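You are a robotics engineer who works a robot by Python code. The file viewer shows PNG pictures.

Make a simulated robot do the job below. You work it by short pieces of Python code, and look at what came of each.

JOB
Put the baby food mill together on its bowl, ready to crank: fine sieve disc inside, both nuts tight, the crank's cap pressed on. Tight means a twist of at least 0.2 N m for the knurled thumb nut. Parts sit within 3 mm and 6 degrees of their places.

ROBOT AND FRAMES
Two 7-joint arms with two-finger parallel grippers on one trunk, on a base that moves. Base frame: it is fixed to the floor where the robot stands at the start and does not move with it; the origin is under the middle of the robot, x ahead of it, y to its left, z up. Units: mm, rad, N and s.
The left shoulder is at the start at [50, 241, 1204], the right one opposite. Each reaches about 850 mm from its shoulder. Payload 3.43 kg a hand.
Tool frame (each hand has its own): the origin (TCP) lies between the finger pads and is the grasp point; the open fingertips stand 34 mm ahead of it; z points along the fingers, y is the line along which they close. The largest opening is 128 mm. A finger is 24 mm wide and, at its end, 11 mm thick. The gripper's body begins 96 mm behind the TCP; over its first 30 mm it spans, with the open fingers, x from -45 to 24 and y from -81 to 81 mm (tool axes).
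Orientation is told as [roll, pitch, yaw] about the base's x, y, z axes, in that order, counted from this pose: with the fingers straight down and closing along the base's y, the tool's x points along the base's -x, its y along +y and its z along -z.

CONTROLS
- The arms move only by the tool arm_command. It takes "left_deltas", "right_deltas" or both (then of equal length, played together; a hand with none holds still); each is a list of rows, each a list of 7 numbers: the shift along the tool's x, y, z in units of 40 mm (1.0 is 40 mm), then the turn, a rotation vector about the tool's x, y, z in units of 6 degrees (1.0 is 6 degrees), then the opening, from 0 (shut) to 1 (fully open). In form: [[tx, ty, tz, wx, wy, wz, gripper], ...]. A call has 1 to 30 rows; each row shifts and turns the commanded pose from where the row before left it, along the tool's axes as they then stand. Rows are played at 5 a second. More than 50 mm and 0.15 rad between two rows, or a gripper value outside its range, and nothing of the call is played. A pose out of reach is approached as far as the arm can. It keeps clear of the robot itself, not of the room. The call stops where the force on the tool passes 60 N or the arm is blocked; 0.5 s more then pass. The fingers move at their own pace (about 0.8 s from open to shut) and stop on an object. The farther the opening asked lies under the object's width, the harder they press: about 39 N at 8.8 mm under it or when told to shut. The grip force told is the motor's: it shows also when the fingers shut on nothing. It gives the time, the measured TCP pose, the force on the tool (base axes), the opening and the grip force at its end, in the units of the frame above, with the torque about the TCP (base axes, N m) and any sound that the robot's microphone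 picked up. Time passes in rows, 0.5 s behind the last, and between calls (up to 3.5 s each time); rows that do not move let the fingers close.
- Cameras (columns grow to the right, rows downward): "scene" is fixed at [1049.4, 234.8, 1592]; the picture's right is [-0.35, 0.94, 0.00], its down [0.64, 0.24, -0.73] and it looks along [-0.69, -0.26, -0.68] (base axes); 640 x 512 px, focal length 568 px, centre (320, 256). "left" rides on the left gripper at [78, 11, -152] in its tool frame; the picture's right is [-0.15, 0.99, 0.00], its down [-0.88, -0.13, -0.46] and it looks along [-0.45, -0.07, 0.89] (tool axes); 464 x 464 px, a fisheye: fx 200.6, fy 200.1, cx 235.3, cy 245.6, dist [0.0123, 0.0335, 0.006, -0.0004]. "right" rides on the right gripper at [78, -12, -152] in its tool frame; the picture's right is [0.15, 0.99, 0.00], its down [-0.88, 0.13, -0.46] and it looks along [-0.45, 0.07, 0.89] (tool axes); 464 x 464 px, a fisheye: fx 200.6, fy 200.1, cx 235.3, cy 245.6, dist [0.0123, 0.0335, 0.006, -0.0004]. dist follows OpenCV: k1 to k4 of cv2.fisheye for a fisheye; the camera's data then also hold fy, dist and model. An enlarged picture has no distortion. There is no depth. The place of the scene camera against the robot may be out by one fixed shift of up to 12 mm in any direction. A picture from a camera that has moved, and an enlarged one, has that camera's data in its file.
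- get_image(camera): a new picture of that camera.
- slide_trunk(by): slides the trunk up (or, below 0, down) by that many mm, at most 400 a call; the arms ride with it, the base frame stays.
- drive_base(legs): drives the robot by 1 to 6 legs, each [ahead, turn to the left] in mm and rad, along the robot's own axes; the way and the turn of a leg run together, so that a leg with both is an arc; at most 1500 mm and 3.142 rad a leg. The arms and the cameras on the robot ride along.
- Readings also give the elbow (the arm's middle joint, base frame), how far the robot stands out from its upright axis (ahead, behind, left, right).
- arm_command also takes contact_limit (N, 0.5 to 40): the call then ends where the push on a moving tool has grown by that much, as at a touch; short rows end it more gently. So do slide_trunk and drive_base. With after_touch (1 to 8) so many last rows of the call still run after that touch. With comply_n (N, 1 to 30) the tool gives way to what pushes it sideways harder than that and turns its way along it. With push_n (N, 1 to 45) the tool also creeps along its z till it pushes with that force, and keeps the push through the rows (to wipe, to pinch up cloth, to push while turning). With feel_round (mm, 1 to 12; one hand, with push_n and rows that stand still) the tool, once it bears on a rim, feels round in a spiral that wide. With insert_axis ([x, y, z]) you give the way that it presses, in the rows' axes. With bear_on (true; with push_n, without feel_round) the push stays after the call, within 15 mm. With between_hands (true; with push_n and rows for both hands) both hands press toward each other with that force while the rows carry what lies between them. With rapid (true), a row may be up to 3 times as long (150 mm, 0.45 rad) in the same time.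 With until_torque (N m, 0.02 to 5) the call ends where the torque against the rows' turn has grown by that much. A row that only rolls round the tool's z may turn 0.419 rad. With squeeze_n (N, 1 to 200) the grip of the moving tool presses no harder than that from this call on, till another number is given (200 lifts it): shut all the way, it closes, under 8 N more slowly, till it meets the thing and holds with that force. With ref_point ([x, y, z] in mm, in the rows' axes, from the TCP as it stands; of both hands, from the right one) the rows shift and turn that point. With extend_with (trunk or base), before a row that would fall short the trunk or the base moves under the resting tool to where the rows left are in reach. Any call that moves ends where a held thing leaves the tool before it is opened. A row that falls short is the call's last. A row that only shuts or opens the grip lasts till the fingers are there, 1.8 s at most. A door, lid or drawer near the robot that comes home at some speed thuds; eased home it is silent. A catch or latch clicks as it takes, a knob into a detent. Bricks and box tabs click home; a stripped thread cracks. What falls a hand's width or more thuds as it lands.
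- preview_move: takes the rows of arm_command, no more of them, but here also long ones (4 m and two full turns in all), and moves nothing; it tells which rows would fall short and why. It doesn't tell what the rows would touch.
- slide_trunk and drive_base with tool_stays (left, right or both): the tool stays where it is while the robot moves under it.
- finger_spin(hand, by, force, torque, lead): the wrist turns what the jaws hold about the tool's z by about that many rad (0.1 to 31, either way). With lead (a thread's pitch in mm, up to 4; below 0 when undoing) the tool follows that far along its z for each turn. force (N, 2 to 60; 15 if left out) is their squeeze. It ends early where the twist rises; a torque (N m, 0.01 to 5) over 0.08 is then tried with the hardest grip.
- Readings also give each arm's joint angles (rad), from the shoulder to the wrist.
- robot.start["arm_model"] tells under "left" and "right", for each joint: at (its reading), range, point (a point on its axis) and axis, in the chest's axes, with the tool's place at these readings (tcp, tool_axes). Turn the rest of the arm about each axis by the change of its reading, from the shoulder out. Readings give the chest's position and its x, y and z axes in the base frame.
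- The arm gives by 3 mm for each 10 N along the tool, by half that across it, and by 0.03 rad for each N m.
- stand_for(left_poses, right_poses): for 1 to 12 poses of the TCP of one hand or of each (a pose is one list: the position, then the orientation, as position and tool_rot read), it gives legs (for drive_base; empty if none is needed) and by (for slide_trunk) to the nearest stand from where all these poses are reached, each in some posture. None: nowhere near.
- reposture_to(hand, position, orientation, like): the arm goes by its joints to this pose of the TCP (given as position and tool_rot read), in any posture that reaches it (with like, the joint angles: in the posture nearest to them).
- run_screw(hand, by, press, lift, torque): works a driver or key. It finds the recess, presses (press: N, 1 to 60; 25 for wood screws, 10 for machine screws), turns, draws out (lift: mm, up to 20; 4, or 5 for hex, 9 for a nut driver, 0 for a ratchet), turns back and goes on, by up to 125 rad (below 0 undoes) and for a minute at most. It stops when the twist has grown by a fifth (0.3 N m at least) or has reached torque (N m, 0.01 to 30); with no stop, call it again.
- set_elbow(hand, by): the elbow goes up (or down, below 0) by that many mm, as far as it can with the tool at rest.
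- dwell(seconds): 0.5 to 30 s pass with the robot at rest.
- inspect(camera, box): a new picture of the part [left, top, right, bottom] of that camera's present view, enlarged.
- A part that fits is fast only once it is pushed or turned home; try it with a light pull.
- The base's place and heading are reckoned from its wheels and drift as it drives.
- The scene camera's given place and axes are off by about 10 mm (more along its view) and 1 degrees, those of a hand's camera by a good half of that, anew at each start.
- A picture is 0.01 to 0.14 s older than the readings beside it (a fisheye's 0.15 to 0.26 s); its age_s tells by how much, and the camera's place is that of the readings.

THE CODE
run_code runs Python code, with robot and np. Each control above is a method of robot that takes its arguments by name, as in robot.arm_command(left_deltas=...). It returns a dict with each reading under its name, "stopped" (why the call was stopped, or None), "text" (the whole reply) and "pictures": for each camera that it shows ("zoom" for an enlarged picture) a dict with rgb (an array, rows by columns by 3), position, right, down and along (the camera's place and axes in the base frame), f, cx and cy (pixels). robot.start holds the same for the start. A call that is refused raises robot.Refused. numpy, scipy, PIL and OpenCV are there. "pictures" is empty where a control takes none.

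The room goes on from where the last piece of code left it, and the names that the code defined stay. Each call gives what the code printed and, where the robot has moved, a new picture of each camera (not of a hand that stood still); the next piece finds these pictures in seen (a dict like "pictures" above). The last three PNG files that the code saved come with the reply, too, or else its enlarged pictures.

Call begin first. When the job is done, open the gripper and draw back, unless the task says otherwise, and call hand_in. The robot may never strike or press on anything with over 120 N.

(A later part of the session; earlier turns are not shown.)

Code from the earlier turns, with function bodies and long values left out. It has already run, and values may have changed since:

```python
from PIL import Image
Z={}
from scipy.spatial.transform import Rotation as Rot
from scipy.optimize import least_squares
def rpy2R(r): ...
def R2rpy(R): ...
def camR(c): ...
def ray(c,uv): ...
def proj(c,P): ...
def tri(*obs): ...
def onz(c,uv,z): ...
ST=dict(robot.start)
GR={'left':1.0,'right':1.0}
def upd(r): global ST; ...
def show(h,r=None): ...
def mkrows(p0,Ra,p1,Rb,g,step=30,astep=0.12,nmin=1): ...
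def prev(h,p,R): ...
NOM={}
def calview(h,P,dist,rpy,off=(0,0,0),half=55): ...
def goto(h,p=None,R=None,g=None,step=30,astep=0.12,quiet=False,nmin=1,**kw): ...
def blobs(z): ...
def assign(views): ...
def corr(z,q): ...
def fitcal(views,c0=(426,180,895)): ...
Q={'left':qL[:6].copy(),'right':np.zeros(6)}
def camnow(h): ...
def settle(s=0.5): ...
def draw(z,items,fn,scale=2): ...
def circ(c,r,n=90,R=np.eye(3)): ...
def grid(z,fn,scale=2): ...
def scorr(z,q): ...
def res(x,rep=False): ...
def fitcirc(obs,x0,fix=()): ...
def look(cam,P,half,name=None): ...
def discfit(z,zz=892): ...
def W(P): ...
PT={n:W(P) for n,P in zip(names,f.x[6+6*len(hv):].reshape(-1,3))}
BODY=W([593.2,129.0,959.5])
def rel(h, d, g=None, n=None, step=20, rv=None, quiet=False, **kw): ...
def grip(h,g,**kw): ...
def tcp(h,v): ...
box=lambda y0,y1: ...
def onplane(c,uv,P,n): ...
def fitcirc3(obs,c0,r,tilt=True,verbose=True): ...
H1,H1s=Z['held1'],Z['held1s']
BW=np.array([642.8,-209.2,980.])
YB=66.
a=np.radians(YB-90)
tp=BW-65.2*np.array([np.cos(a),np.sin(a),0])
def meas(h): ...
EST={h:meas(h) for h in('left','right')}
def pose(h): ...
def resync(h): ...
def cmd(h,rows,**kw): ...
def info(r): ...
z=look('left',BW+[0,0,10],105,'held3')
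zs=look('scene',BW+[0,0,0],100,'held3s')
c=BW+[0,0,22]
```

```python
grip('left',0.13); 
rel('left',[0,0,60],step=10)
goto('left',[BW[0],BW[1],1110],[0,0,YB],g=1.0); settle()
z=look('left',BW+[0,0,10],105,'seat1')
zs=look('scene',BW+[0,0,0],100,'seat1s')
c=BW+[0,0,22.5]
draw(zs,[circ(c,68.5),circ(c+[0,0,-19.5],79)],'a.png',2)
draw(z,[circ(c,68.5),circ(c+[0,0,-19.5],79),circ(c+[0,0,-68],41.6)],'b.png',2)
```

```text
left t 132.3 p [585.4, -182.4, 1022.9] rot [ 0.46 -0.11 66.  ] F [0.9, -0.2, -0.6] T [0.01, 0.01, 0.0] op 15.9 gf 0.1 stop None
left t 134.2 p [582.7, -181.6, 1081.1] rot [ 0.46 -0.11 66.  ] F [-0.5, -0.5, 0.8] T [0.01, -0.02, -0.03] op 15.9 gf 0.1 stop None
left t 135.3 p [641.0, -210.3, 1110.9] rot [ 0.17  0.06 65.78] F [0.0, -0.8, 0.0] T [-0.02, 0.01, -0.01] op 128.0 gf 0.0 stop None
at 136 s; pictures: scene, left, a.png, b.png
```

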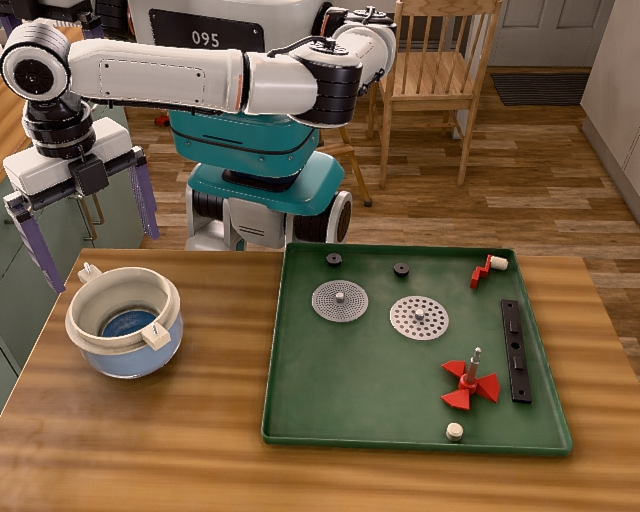

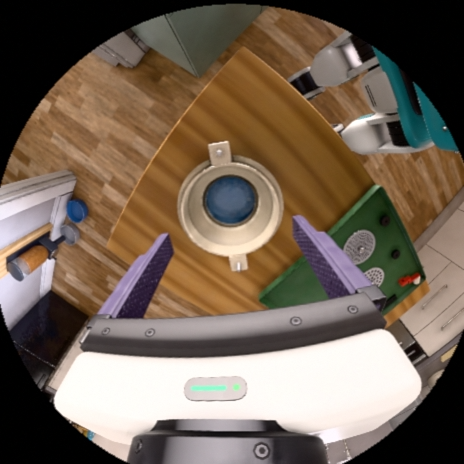

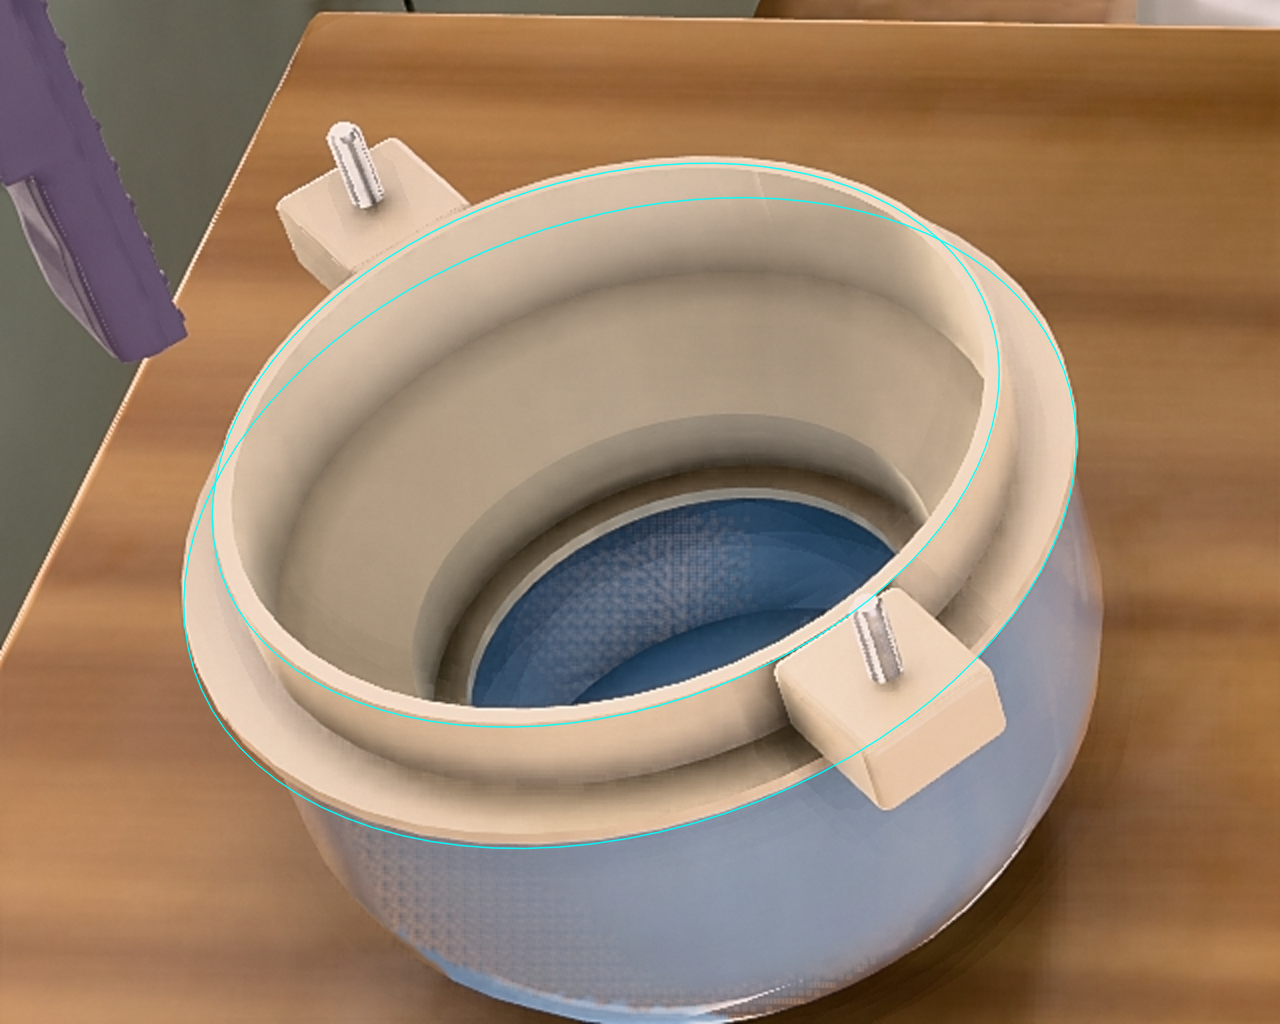

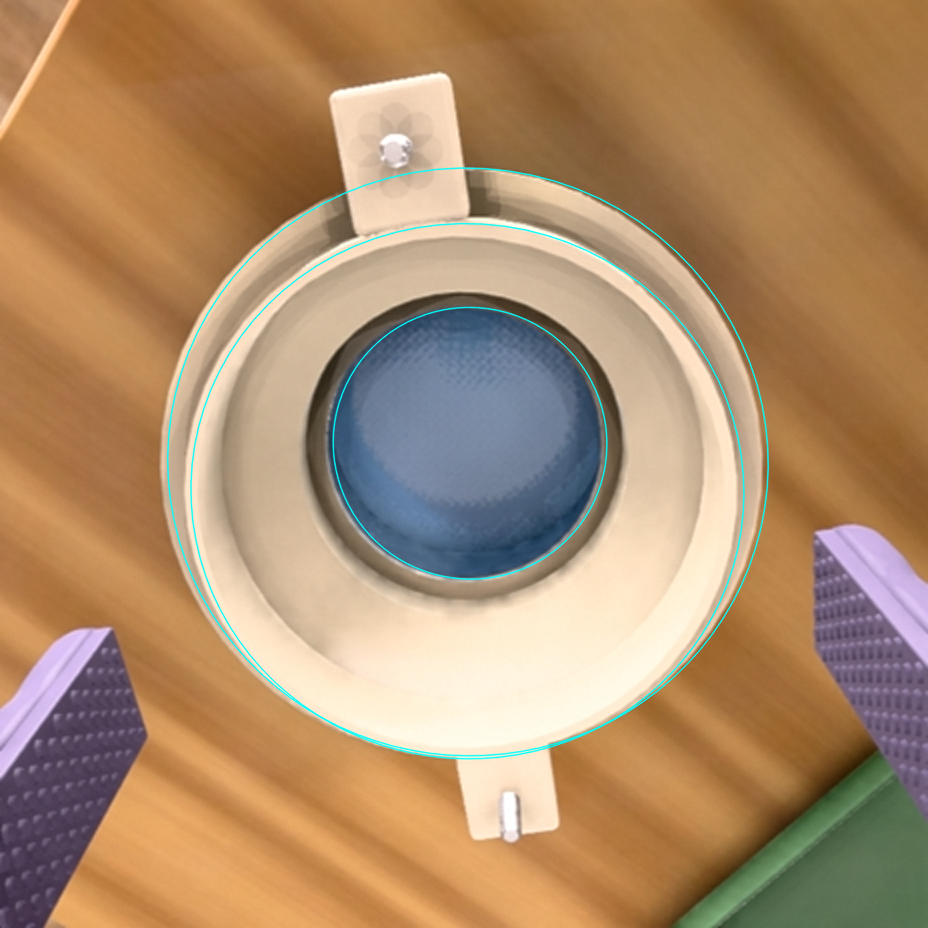

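```python
s1,s1s=Z['seat1'],Z['seat1s']
sR=tri((s1,(197,76)),(s1s,(171,65))); sL=tri((s1,(255.5,418)),(s1s,(433,301))); print(sR,sL,np.linalg.norm(sR[0]-sL[0]),(sR[0]+sL[0])/2)
Pf=W([433,51,892])
goto('left',[Pf[0],Pf[1],1110],[0,0,66],g=0.3)
goto('left',[Pf[0],Pf[1],975],[0,0,66]); settle()
z=look('left',Pf,55,'fd1'); zs=Z['nuts']
print(tri((zs,(205,280)),(z,(232,260))))
```

```text
(array([ 609.48, -286.05, 1022.07]), array([0.99, 0.99])) (array([ 676.51, -133.03, 1020.31]), array([1.24, 1.24])) 167.06954226953886 [ 643.   -209.54 1021.19]
left t 138.4 p [441.9, 51.0, 1110.2] rot [-0.34  0.17 66.12] F [0.5, 0.4, 0.2] T [0.02, 0.02, -0.03] op 38.2 gf 0.0 stop None
left t 139.8 p [441.7, 52.1, 973.3] rot [ 0.    0.23 66.23] F [-0.2, 0.0, 0.1] T [0.01, -0.01, -0.01] op 38.2 gf 0.1 stop None
(array([440.61,  50.97, 905.02]), array([0.47, 0.47]))
at 140 s; pictures: scene, left, 187_zoom.png
```

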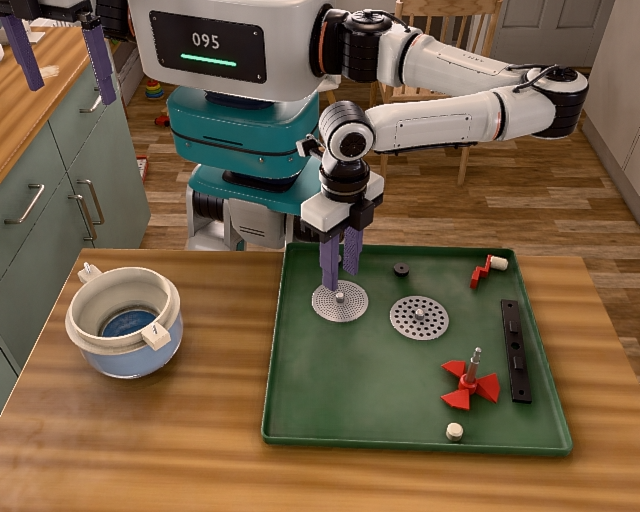

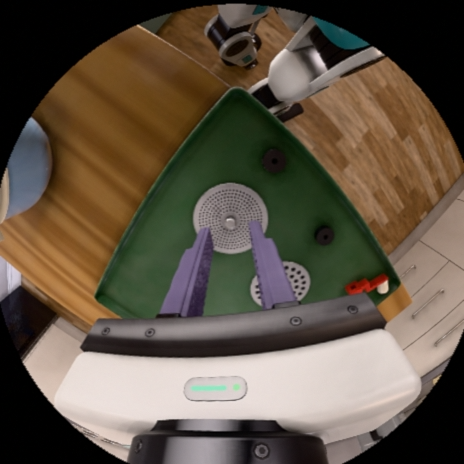

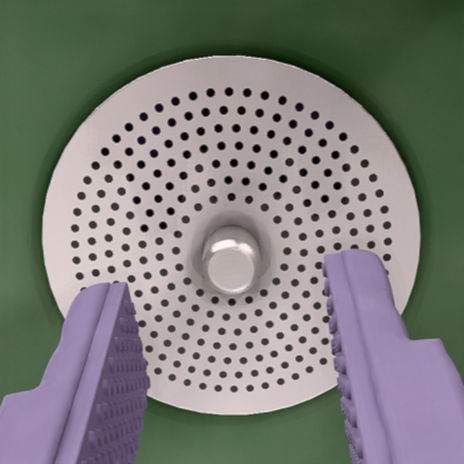

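```python
fd=fitcirc([(z,[(42,235),(231,55),(421,235),(231,415)])],[441,51,891.5,45],fix=(2,)); print(fd)
print(fitcirc([(Z['nuts'],[(62,308),(205,206),(350,312),(205,418)])],[441,51,891.5,45],fix=(2,)))
c=(fd[0][:2]+np.array([440.6,51]))/2
goto('left',[c[0],c[1],945],[0,0,66],step=10,g=0.22)
goto('left',[c[0],c[1],927.5],[0,0,66],step=3,contact_limit=3); settle()
z=look('left',[c[0],c[1],895],30); grid(z,'a.png',1)
grip('left',0.0,squeeze_n=25); settle()
rel('left',[0,0,40],step=8); settle(); show('left')
z=look('left',tcp('left',[0,0,36]),55,'fd2'); 
draw(z,[circ(tcp('left',[0,0,36]),45)],'b.png',2)
```

```text
(array([442.35,  52.6 , 891.5 ,  47.19]), 0.0)
(array([440.  ,  51.83, 891.5 ,  46.94]), 0.0)
left t 141.2 p [441.6, 50.9, 945.3] rot [ 0.    0.23 66.12] F [-0.2, -0.3, 0.4] T [-0.02, -0.03, -0.02] op 28.3 gf 0.1 stop None
left t 142.7 p [440.8, 52.1, 927.1] rot [-0.11  0.11 66.12] F [0.6, -0.6, 0.4] T [-0.01, -0.01, -0.01] op 28.3 gf 0.0 stop None
left t 144.6 p [440.6, 52.4, 927.1] rot [-0.17  0.23 65.66] F [0.1, 1.4, 0.3] T [0.0, -0.05, -0.01] op 13.0 gf 24.6 stop None
left t 146.5 p [441.2, 52.5, 967.3] rot [-0.17  0.23 65.78] F [-0.7, -0.5, -1.1] T [-0.01, -0.01, 0.02] op 13.0 gf 24.6 stop None
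left t 147.0 p [441.4, 52.6, 967.3] rot [-0.17  0.23 65.66] F [0.5, 0.6, -0.7] T [0.0, 0.02, 0.0] op 13.0 gf 25.3 stop None
at 147 s; pictures: scene, left, a.png, b.png
```

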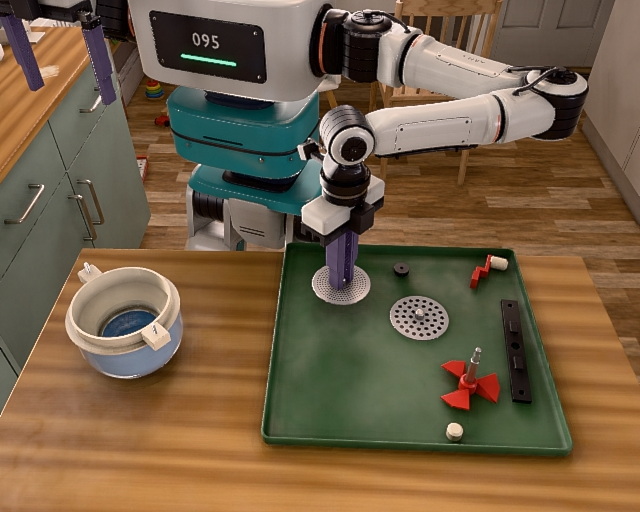

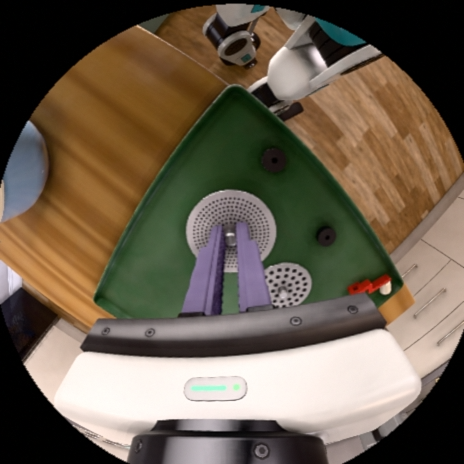

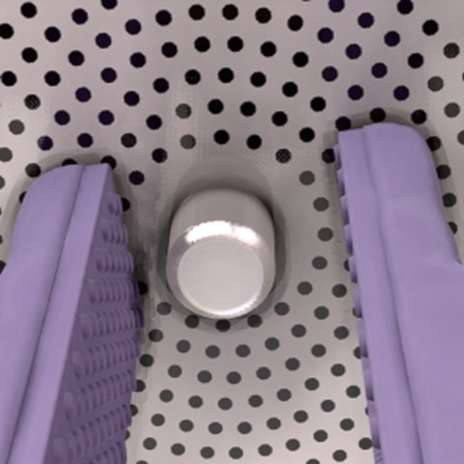

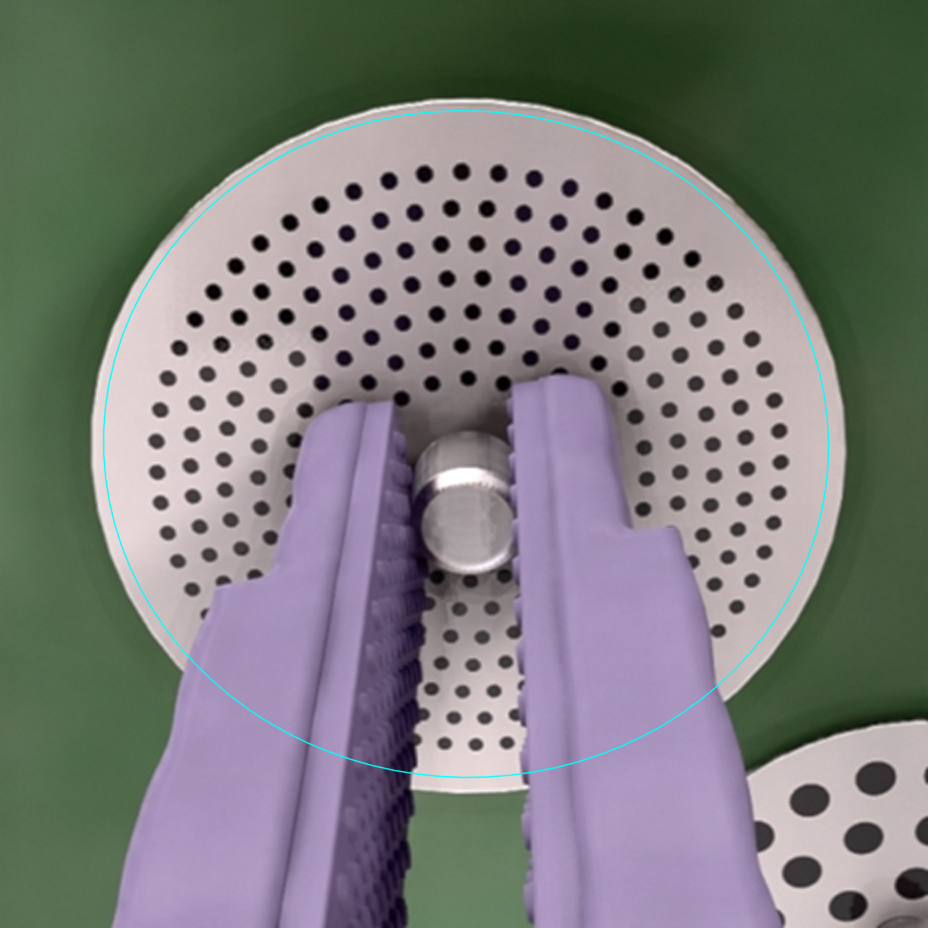

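```python
MC=np.array([643.0,-209.6,1003.])
rel('left',[0,0,130],step=25)
goto('left',[MC[0],MC[1],1097],[0,0,66],step=25)
goto('left',[MC[0],MC[1],1000],[0,0,66],step=10); settle(); show('left')
z=look('left',MC+[0,0,-35],85,'fd3')
draw(z,[circ(tcp('left',[0,0,36]),47),circ(MC,68.5),circ(MC,65.5)],'a.png',2)
zs=look('scene',MC+[0,0,-20],80,'fd3s'); draw(zs,[circ(MC,68.5),circ(MC+[0,0,-51.5],47.5)],'b.png',2)
print(pose('left')[0])
```

```text
left t 148.6 p [442.8, 52.3, 1098.7] rot [-0.17  0.23 65.66] F [0.6, 0.6, -1.0] T [-0.02, 0.03, 0.0] op 13.0 gf 24.7 stop None
left t 151.9 p [645.0, -208.1, 1095.8] rot [-0.11 -0.23 66.23] F [0.0, 1.0, -0.8] T [-0.02, -0.02, 0.01] op 13.0 gf 24.6 stop None
left t 154.2 p [642.2, -211.4, 998.3] rot [-0.11 -0.23 66.18] F [0.5, -0.6, -0.3] T [-0.01, 0.01, 0.0] op 13.0 gf 24.5 stop None
left t 154.7 p [642.2, -211.5, 998.5] rot [-0.11 -0.23 66.23] F [0.1, 0.4, 0.0] T [0.02, -0.01, 0.01] op 13.0 gf 25.1 stop None
[ 642.8  -210.05  999.58]
at 155 s; pictures: scene, left, a.png, b.png
```

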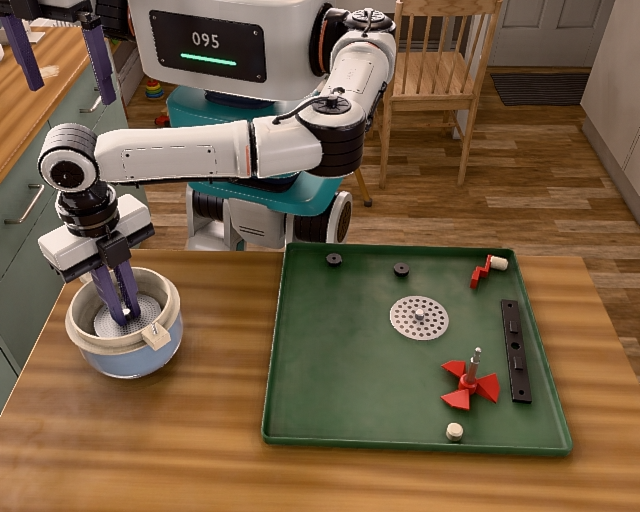

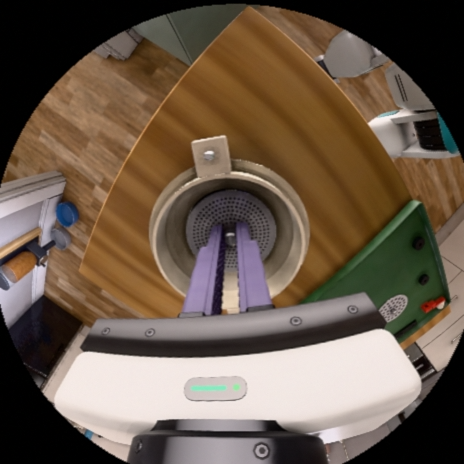

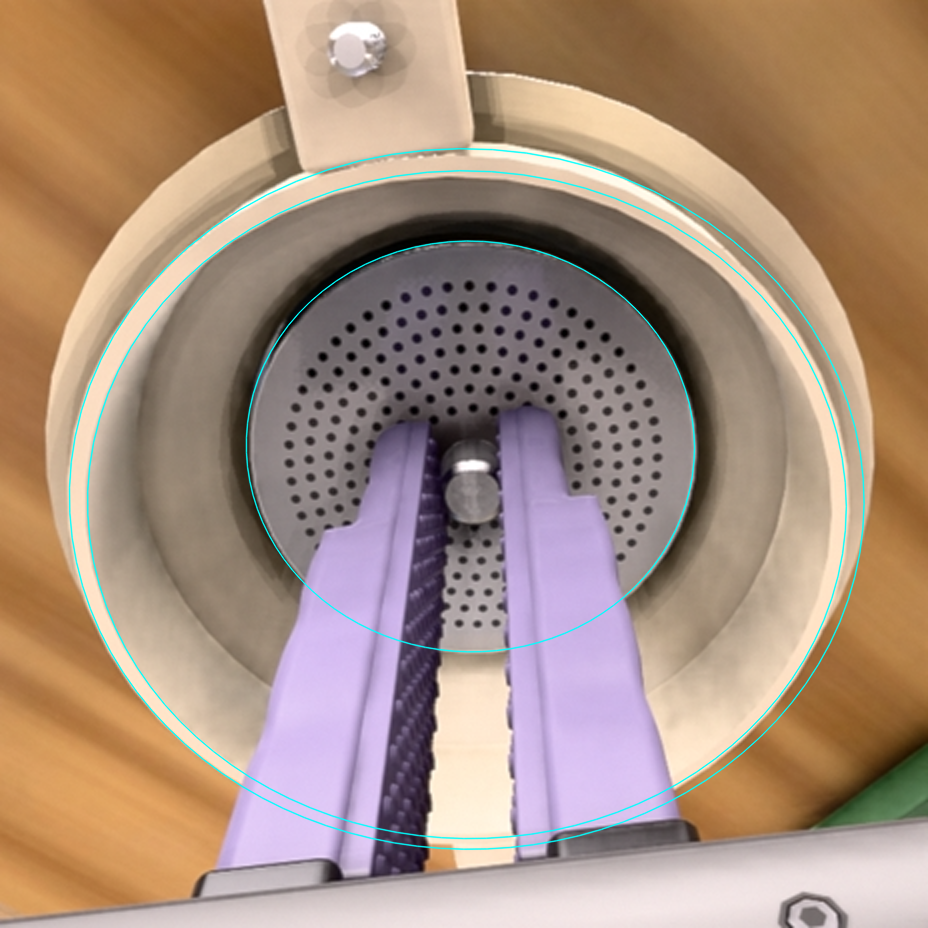

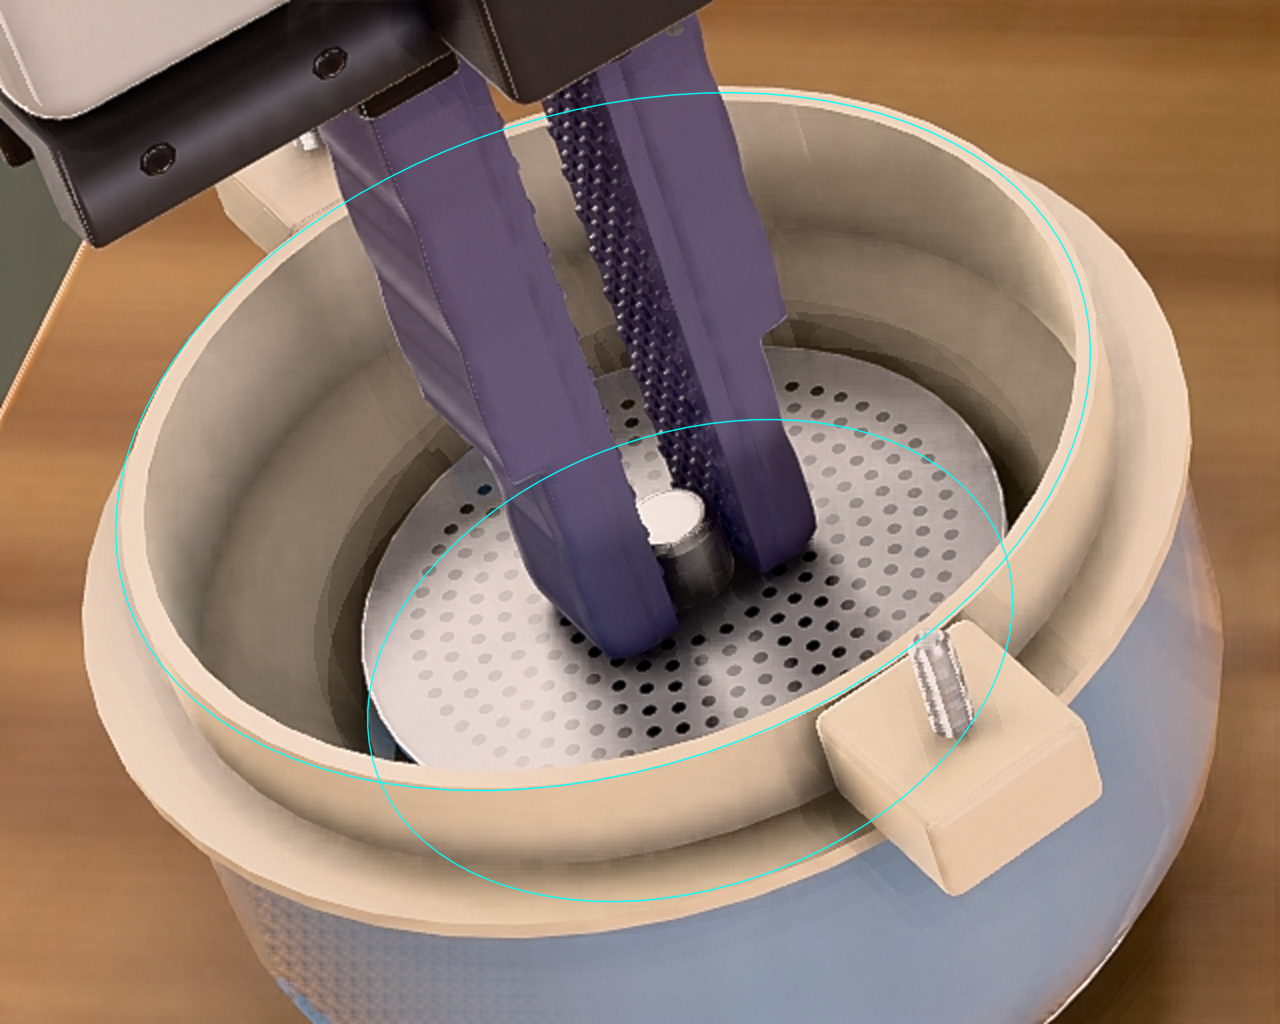

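```python
def toolcam(z):
    # the same picture with its camera put in tool axes, free of the pose noise
    h=z['cam']; q=Q[h]; dR=Rot.from_rotvec(q[3:6]).as_matrix(); n=NOM[h]
    c={k:z[k] for k in('f','cx','cy','rgb')}
    c.update(position=n['position']+q[:3],right=dR@n['right'],down=dR@n['down'],along=dR@n['along']); return c
for k in('seat1','bo2','fd3','fd2','tips','bowlL'):
    z=Z[k]; print(k,z['tR'].T@z['raw']['along']*100,z['tR'].T@z['raw']['right']*100,z['tR'].T@(z['raw']['position']-z['tp']))
print(NOM['left']['along']*100,NOM['left']['right']*100)
for k,pts in [('seat1',[(110,628),(815,533),(146,735),(815,660)]),('bo2',[(107,634),(821,535),(141,742),(822,662)])]:
    c=toolcam(Z[k]); print(proj(c,[(12,-64,34),(12,64,34),(-12,-64,34),(-12,64,34)])*2); print([onz(c,np.array(p)/2,34) for p in pts])
```

```text
seat1 [-45.19  -6.87  88.94] [-14.8   98.89   0.12] [  79.56   11.87 -153.75]
bo2 [-45.07  -6.57  89.02] [-14.38  98.96   0.02] [  77.27   12.29 -154.08]
fd3 [-45.32  -6.59  88.9 ] [-14.24  98.98   0.07] [  78.52   11.37 -150.81]
fd2 [-44.92  -6.87  89.08] [-14.89  98.89   0.12] [  77.55   11.63 -151.83]
tips [-44.96  -6.76  89.07] [-14.4   98.96   0.25] [  77.74   11.35 -152.68]
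bowlL [-45.24  -6.51  88.94] [-14.66  98.93  -0.22] [  77.9    12.03 -152.91]
[-45.16  -6.47  88.99] [-14.47  98.95  -0.15]
[[114.42 626.78]
 [808.22 532.32]
 [150.7  738.23]
 [809.12 652.51]]
[array([ 11.88, -64.88,  34.  ]), array([11.7 , 65.21, 34.  ]), array([-11.16, -64.7 ,  34.  ]), array([-13.74,  65.1 ,  34.  ])]
[[108.32 631.6 ]
 [813.76 535.55]
 [145.21 744.92]
 [814.68 657.76]]
[array([ 11.57, -64.38,  34.  ]), array([11.92, 65.27, 34.  ]), array([-11.26, -64.62,  34.  ]), array([-13.08,  65.35,  34.  ])]
at 155 s; pictures: none, as the robot has not moved
```

```python
_look2=look
def look(cam,P,half,name=None):
    z=_look2(cam,P,half)
    if cam!='scene':
        c=camnow(cam); z['position']=0.7*c['position']+0.3*z['position']
        for k in('right','down','along'): z[k]=0.7*c[k]+0.3*z[k]
    if name: Z[name]=z
    return z
c=toolcam(Z['fd3'])
x=fitcirc([(c,np.array([(72,500),(846,490),(465,151),(470,848),(200,243),(725,245),(200,753),(740,752)])/2)],[0,0,-3,68.5],fix=(3,)); print('rim in tool axes',x)
x2=fitcirc([(toolcam(Z['fd2']),np.array([(92,445),(846,450),(466,101),(470,793),(200,205),(735,205)])/2)],[0,0,36,47],fix=(2,)); print('disc',x2)
d=pose('left')[1]@np.r_[x[0][:2]-x2[0][:2],0]; print(d)
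rel('left',[d[0],d[1],-8],step=3,contact_limit=3)
r=rel('left',[0,0,-24],step=1.2,contact_limit=3); settle(1); show('left'); print(pose('left')[0])
z=look('left',MC+[0,0,-60],75,'fd4')
zs=look('scene',MC+[0,0,-20],80,'fd4s')
```

```text
rim in tool axes (array([-1.87, -1.02, -2.39, 68.5 ]), 0.65)
disc (array([-1.11,  0.41, 36.  , 46.92]), 0.06)
[1.62 0.1  0.  ]
left t 155.7 p [644.2, -209.3, 990.1] rot [-0.11 -0.11 66.23] F [-0.6, 0.6, -0.8] T [0.0, -0.01, 0.04] op 13.0 gf 24.7 stop None
left t 159.7 p [644.3, -209.3, 973.0] rot [-0.11 -0.11 66.23] F [0.5, 0.3, 0.2] T [-0.04, 0.02, -0.02] op 13.0 gf 25.2 stop stopped in row 17 (left hand): the force on the tool changed by as much as was asked; the commanded pose now lies on the row's line, as far along as the tool got
left t 160.7 p [644.3, -209.3, 973.0] rot [-0.11 -0.11 66.23] F [-0.3, 0.9, -0.1] T [-0.06, 0.0, -0.02] op 13.0 gf 25.4 stop None
[ 644.35 -209.66  973.  ]
at 161 s; pictures: scene, left, 209_zoom.png, 210_zoom.png
```

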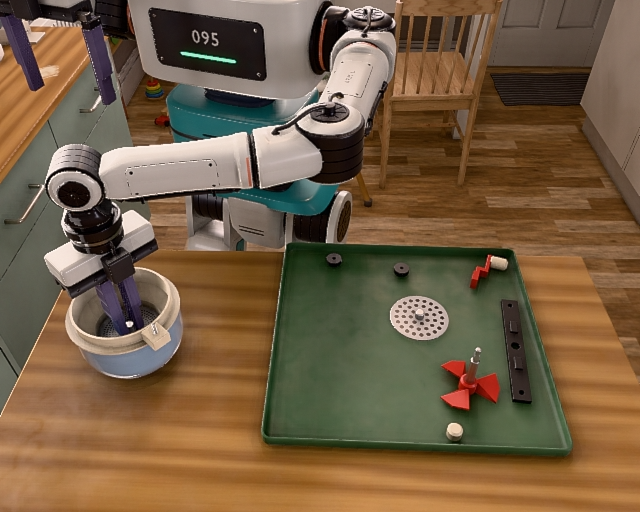

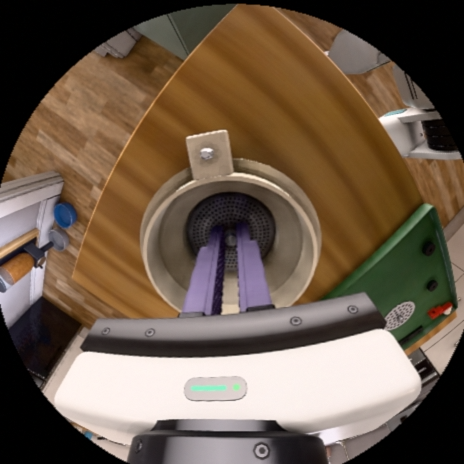

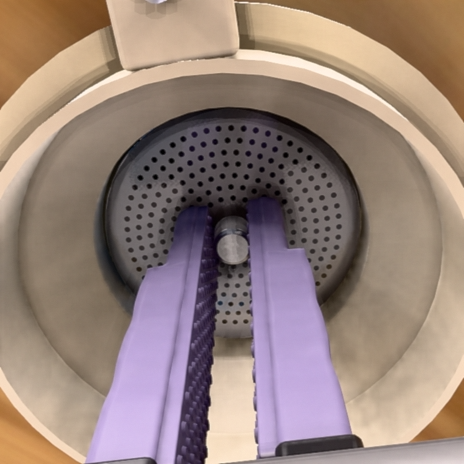

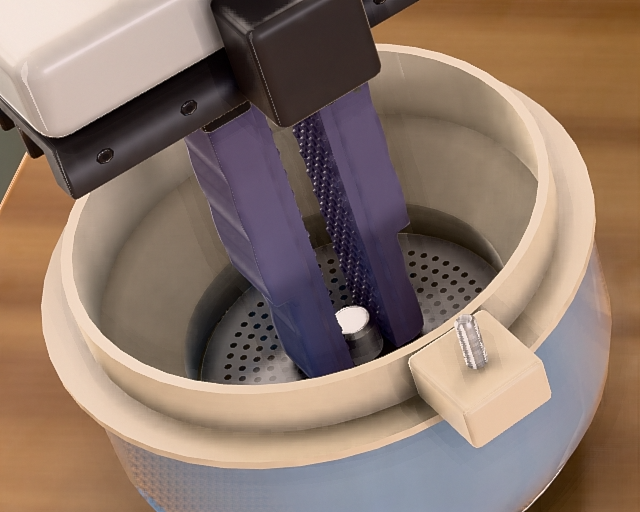

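```python
grip('left',0.2)
rel('left',[0,0,90],step=15); settle()
z=look('left',MC+[0,0,-60],75,'fd5')
zs=look('scene',MC+[0,0,-50],55,'fd5s')
SH=PT['shaft'].copy()
goto('left',[643,-209,1100],[0,0,66])
goto('left',[SH[0],SH[1],1100],[0,0,66],g=0.35)
goto('left',[SH[0],SH[1],1030],[0,0,66]); settle()
z=look('left',SH+[0,0,-15],22,'sh1')
```

```text
left t 161.7 p [644.5, -209.2, 972.9] rot [ 0.34  0.11 66.29] F [0.2, 0.2, 0.6] T [-0.01, 0.0, 0.02] op 25.9 gf 0.0 stop None
left t 163.2 p [643.7, -210.8, 1063.3] rot [ 0.34  0.11 66.18] F [-1.0, 0.2, 0.5] T [0.03, 0.0, 0.04] op 25.9 gf 0.1 stop None
left t 164.5 p [643.3, -208.7, 1099.0] rot [-0.11 -0.06 65.89] F [0.3, 0.3, -0.6] T [-0.01, 0.0, 0.01] op 25.9 gf 0.0 stop None
left t 168.3 p [541.5, 277.1, 1099.4] rot [ 0.06  0.34 65.72] F [-0.9, -0.4, 0.3] T [-0.01, -0.02, -0.03] op 45.0 gf 0.0 stop None
left t 169.3 p [543.2, 278.2, 1029.5] rot [ 0.23  0.06 65.66] F [0.1, 0.1, -0.6] T [0.0, 0.0, -0.01] op 45.0 gf 0.1 stop None
at 170 s; pictures: scene, left, 215_zoom.png, 216_zoom.png, 221_zoom.png
```

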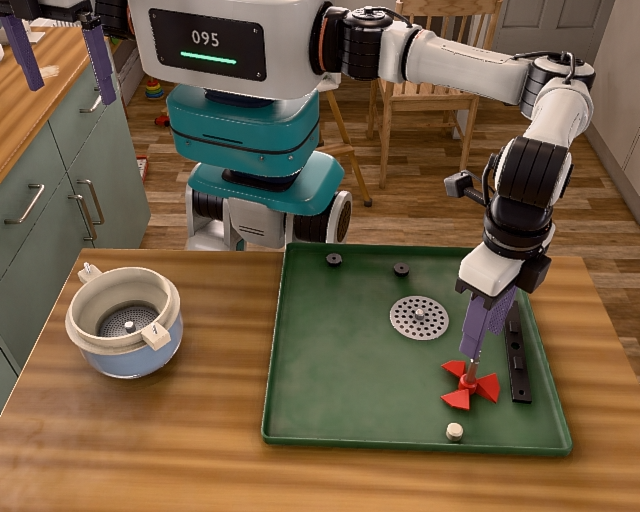

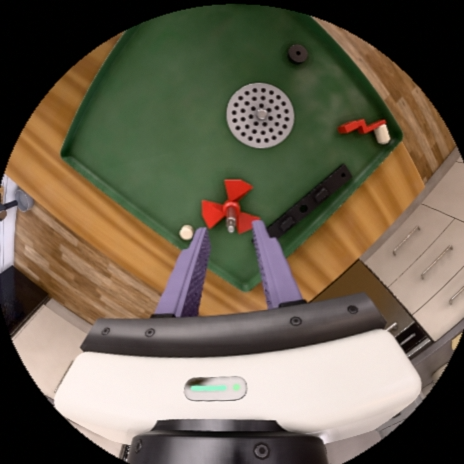

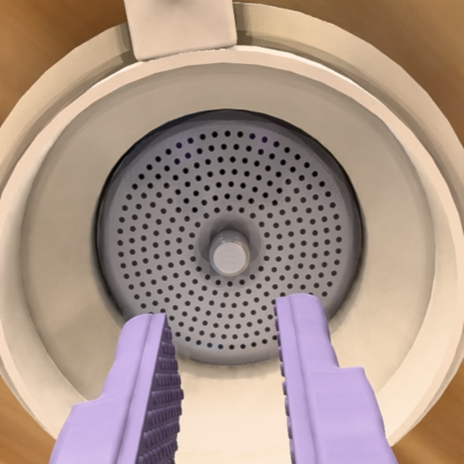

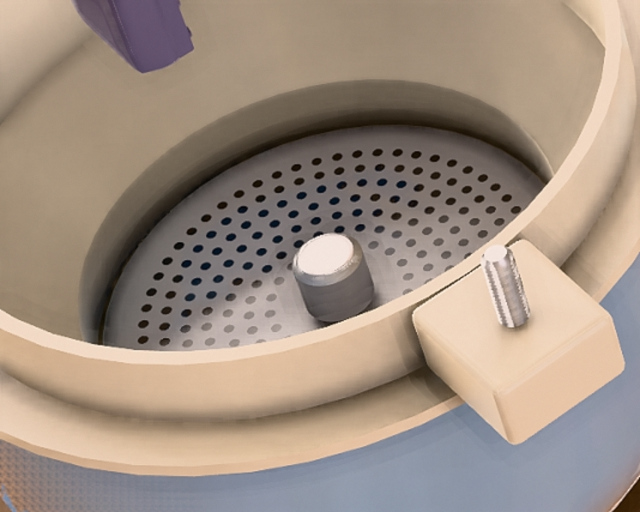

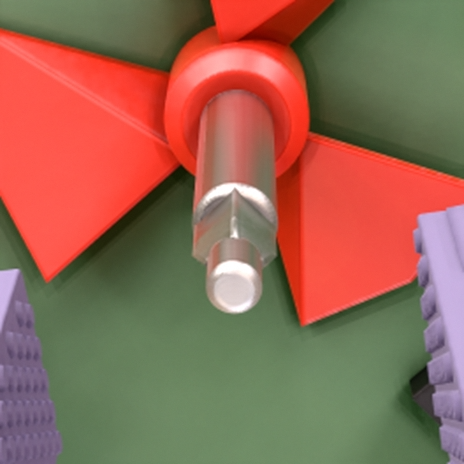

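```python
goto('left',[SH[0],SH[1],1030],[0,0,111],g=0.5); settle()
z=look('left',SH+[0,0,-15],18,'sh2')
goto('left',[SH[0]+40*np.cos(np.radians(111)),SH[1]+40*np.sin(np.radians(111)),1060],[0,0,111]); 
goto('left',[SH[0]-60,SH[1]+5,1060],[0,0,1]);
goto('left',[SH[0]-75,SH[1]-14,995],[0,-50,11],g=0.8); settle()
z=look('left',SH+[0,0,-15],25,'sh3')
zs=look('scene',SH+[0,0,-30],45,'sh3s')
```

```text
left t 171.5 p [541.9, 277.2, 1030.4] rot [  0.     0.06 111.1 ] F [0.3, 0.3, 0.0] T [0.02, 0.05, 0.01] op 63.9 gf 0.1 stop None
left t 172.8 p [526.9, 316.1, 1058.0] rot [ -0.06   0.06 111.04] F [0.7, -0.4, -0.3] T [-0.02, 0.02, -0.02] op 63.9 gf 0.1 stop None
left t 176.6 p [483.0, 282.7, 1059.5] rot [-0.23  0.06  0.69] F [0.0, -0.4, -0.5] T [0.01, -0.01, 0.02] op 63.9 gf 0.1 stop None
left t 178.6 p [468.5, 263.3, 995.2] rot [  0.06 -50.08  11.12] F [0.1, -0.3, -0.4] T [0.0, 0.0, 0.0] op 102.8 gf 0.1 stop None
at 179 s; pictures: scene, left, 225_zoom.png, 230_zoom.png, 231_zoom.png
```

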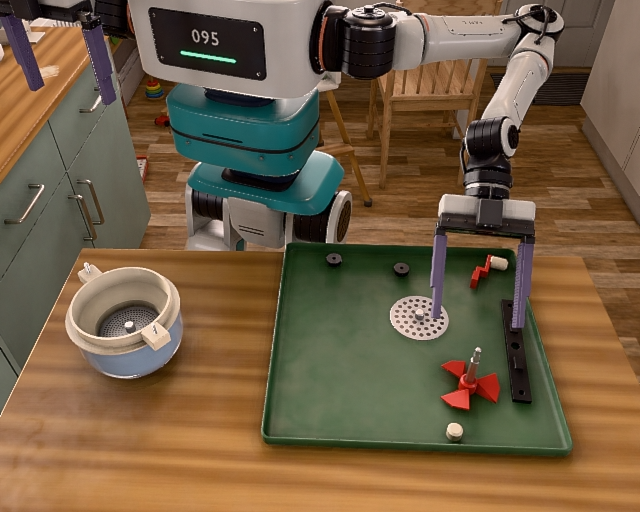

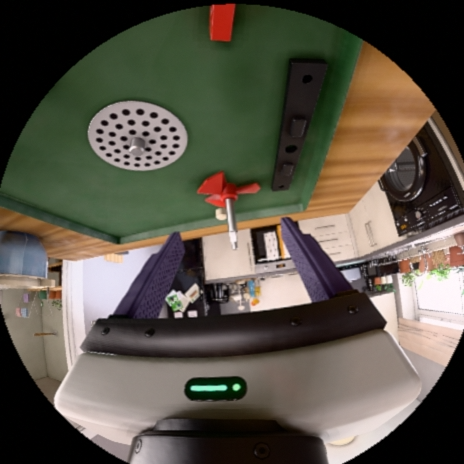

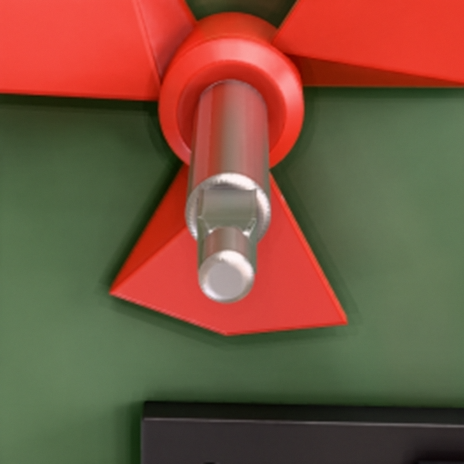

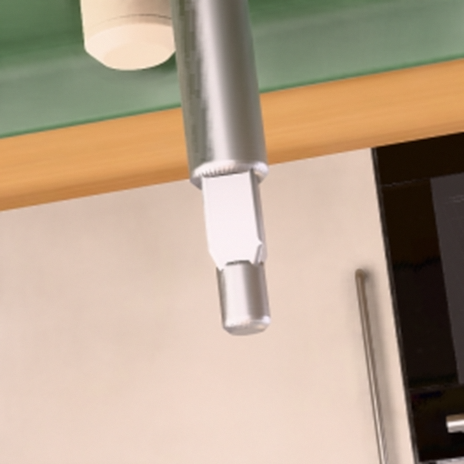

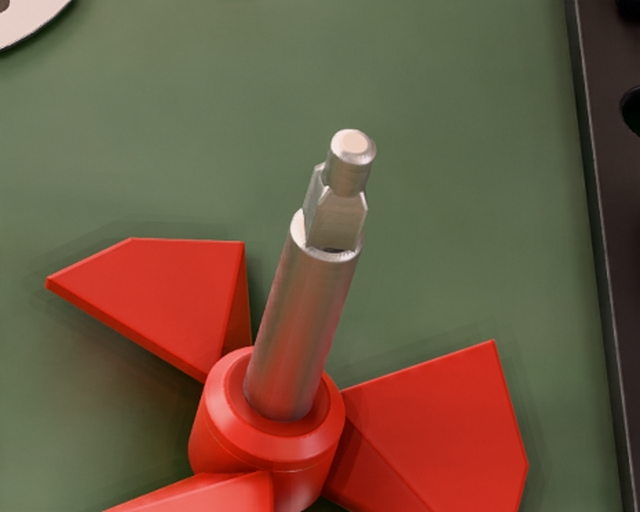

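```python
s1,s2,s3,s3s=Z['sh1'],Z['sh2'],Z['sh3'],Z['sh3s']
top=tri((s1,(234,291)),(s2,(227,275)),(s3,(247,326)),(s3s,(352,142))); print(top)
top=top[0]
def onvert(c,uv,P,off=0):
    # ray meets the vertical plane facing the camera, off mm before the axis
    n=c['position']-P; n[2]=0; n/=np.linalg.norm(n); return onplane(c,uv,P+n*off,n)
t3=onvert(s3,(247,326),top); print(t3)
for n,uv,o in[('pin base',(241,262),4),('chamfer',(235,243),4.5),('shoulder',(227,175),4.5),('L',(189,178),0),('R',(268,169),0),('faceL',(204,205),4.5),('faceR',(253,200),4.5),('side',(262,205),-4.5),('pinL',(220,300),0),('pinR',(268,296),0)]: print(n,onvert(s3,uv,top,o)-t3)
def sq(c,s,th,z): 
    a=np.radians(th+45+np.arange(5)*90); return np.c_[c[0]+s/2**.5*np.cos(a),c[1]+s/2**.5*np.sin(a),np.full(5,z)]
def shaftmodel(top,th,s=9):
    lo=sq(top,s,th,top[2]-26);hi=sq(top,s,th,top[2]-15)
    return [lo,hi,circ(top,3),circ(top-[0,0,26],6)]+[np.array([lo[i],hi[i]]) for i in range(4)]
ims=[]
for k,uv in [('sh1',(234,291)),('sh2',(227,275)),('sh3',(247,326)),('sh3s',(352,142))]:
    c=dict(Z[k]); o,d=ray(c,uv); c['position']=top-d*((top-o)@d); Z[k+'c']=c
    draw(c,shaftmodel(top,14),'t.png',2); im=np.array(Image.open('t.png')); u=(proj(c,top-[0,0,13])[0]*2).astype(int)
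    ims.append(im[u[1]-220:u[1]+220,u[0]-150:u[0]+150])
Image.fromarray(np.hstack(ims)).save('a.png')
```

```text
(array([542.34, 278.6 , 979.12]), array([1.05, 0.4 , 0.49, 0.71]))
[542.34 278.56 978.61]
pin base [-3.99 -0.32 -8.71]
chamfer [ -4.42  -0.93 -11.52]
shoulder [ -4.41  -0.93 -21.89]
L [  0.81  -5.98 -23.47]
R [ -0.78   5.8  -23.44]
faceL [ -3.9   -4.75 -17.76]
faceR [ -4.86   2.39 -17.65]
side [  3.87   4.95 -19.26]
pinL [ 0.47 -3.47 -4.35]
pinR [-0.48  3.55 -4.11]
at 179 s; pictures: t.png, a.png
```

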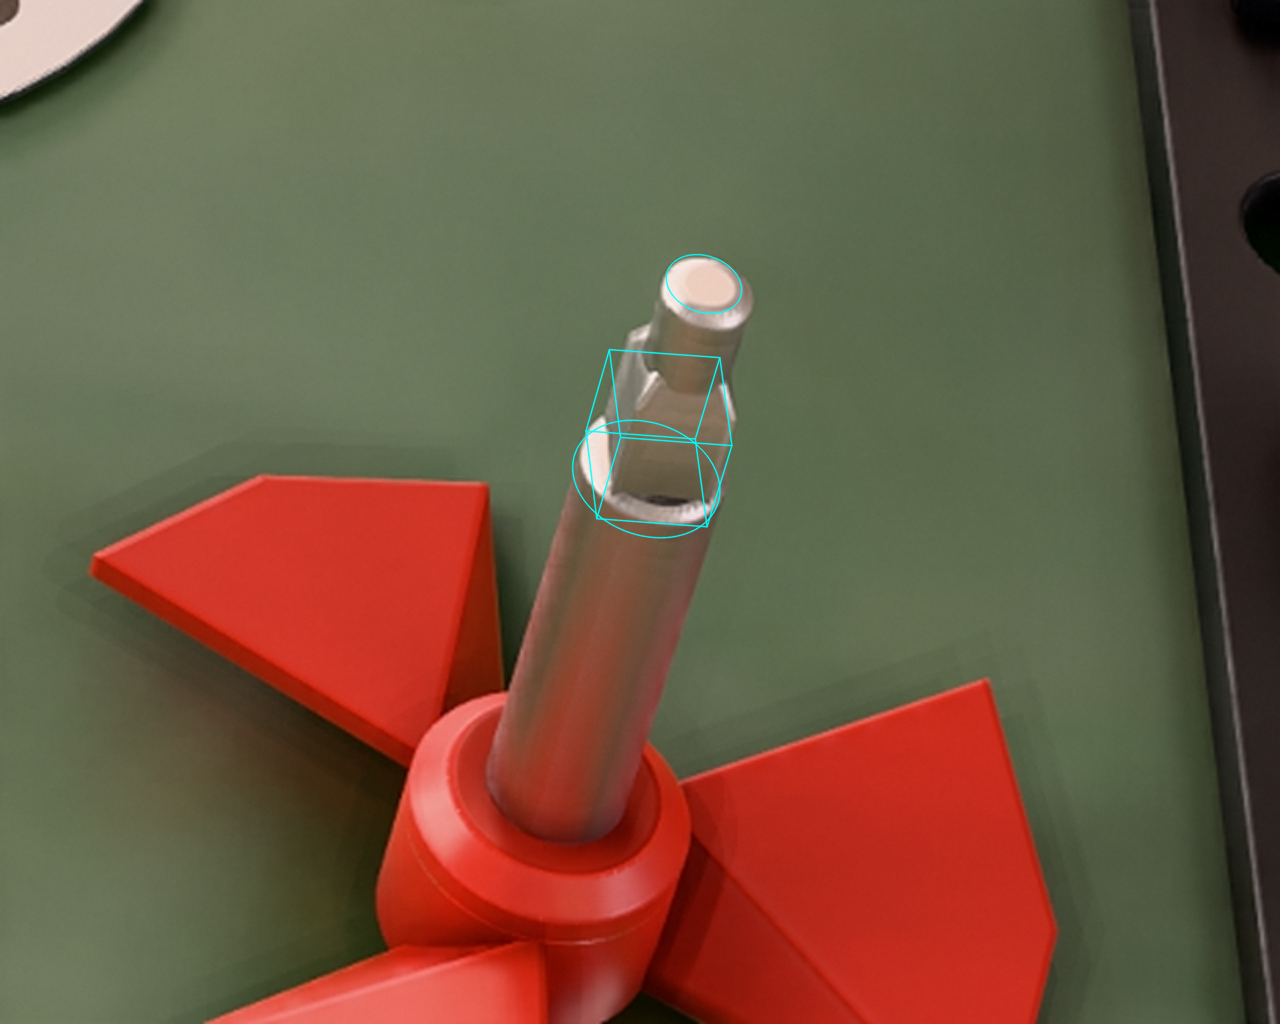

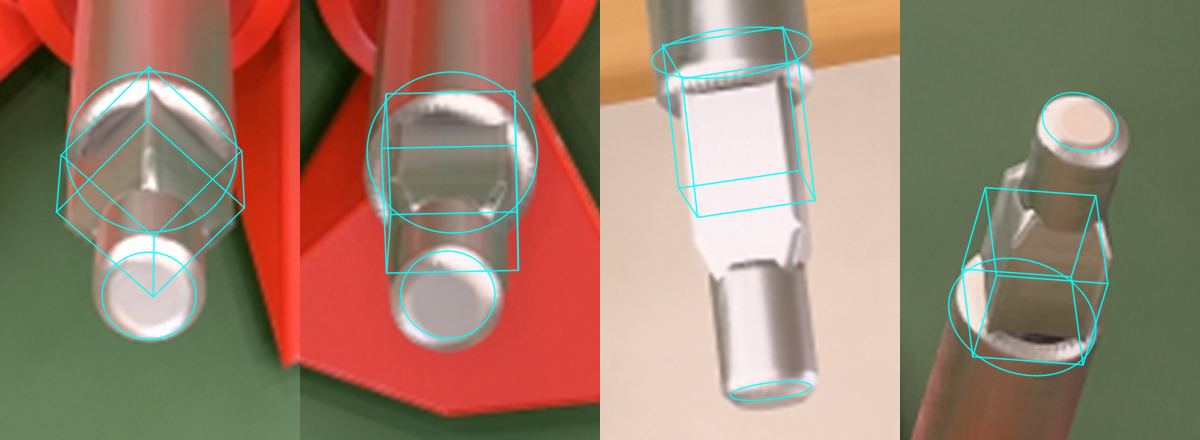

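```python
RO=np.array([542.1,278.3,979.])
goto('left',[RO[0]-50,RO[1],1060],[0,0,30],g=0.3)
goto('left',[RO[0],RO[1],1030],[0,0,66])
goto('left',[RO[0],RO[1],972],[0,0,66],step=6,contact_limit=3); settle()
z=look('left',RO+[0,0,-45],50,'ro3'); grid(z,'a.png',1)
grip('left',0.0,squeeze_n=30); settle()
rel('left',[0,0,50],step=8); settle(); show('left')
z=look('left',tcp('left',[0,0,55]),55,'ro4'); zs=look('scene',tcp('left',[0,0,55]),55,'ro4s')
ax=np.array([tcp('left',[0,0,-7]),tcp('left',[0,0,82])])
draw(z,[ax,circ(tcp('left',[0,0,69]),45),circ(tcp('left',[0,0,62]),12)],'b.png',2)
draw(zs,[ax,circ(tcp('left',[0,0,69]),45),circ(tcp('left',[0,0,62]),12)],'c.png',2)
```

```text
left t 181.3 p [490.8, 277.3, 1059.8] rot [ 0.11 -0.17 30.19] F [-0.7, -0.4, 0.4] T [0.04, -0.03, 0.02] op 42.5 gf 0.1 stop None
left t 183.0 p [541.7, 278.0, 1029.8] rot [ 0.17  0.11 66.  ] F [0.2, 0.0, -0.5] T [0.04, -0.04, -0.06] op 38.8 gf 0.1 stop None
left t 185.6 p [543.0, 276.6, 971.8] rot [ 0.23 -0.06 65.78] F [-0.1, 0.7, -0.2] T [0.01, 0.0, -0.02] op 38.8 gf 0.1 stop None
left t 187.7 p [542.9, 276.6, 971.8] rot [ 0.17 -0.06 65.78] F [-0.5, -0.8, -0.2] T [0.03, 0.04, -0.02] op 10.8 gf 27.0 stop None
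left t 190.1 p [540.3, 276.8, 1021.8] rot [ 0.17 -0.06 65.78] F [-0.9, -0.3, -1.6] T [0.0, -0.01, -0.03] op 10.8 gf 26.5 stop None
left t 190.6 p [540.4, 276.9, 1021.7] rot [ 0.17 -0.06 65.78] F [0.6, 0.4, -0.7] T [0.0, -0.02, -0.01] op 10.8 gf 26.5 stop None
at 191 s; pictures: scene, left, a.png, b.png, c.png
```

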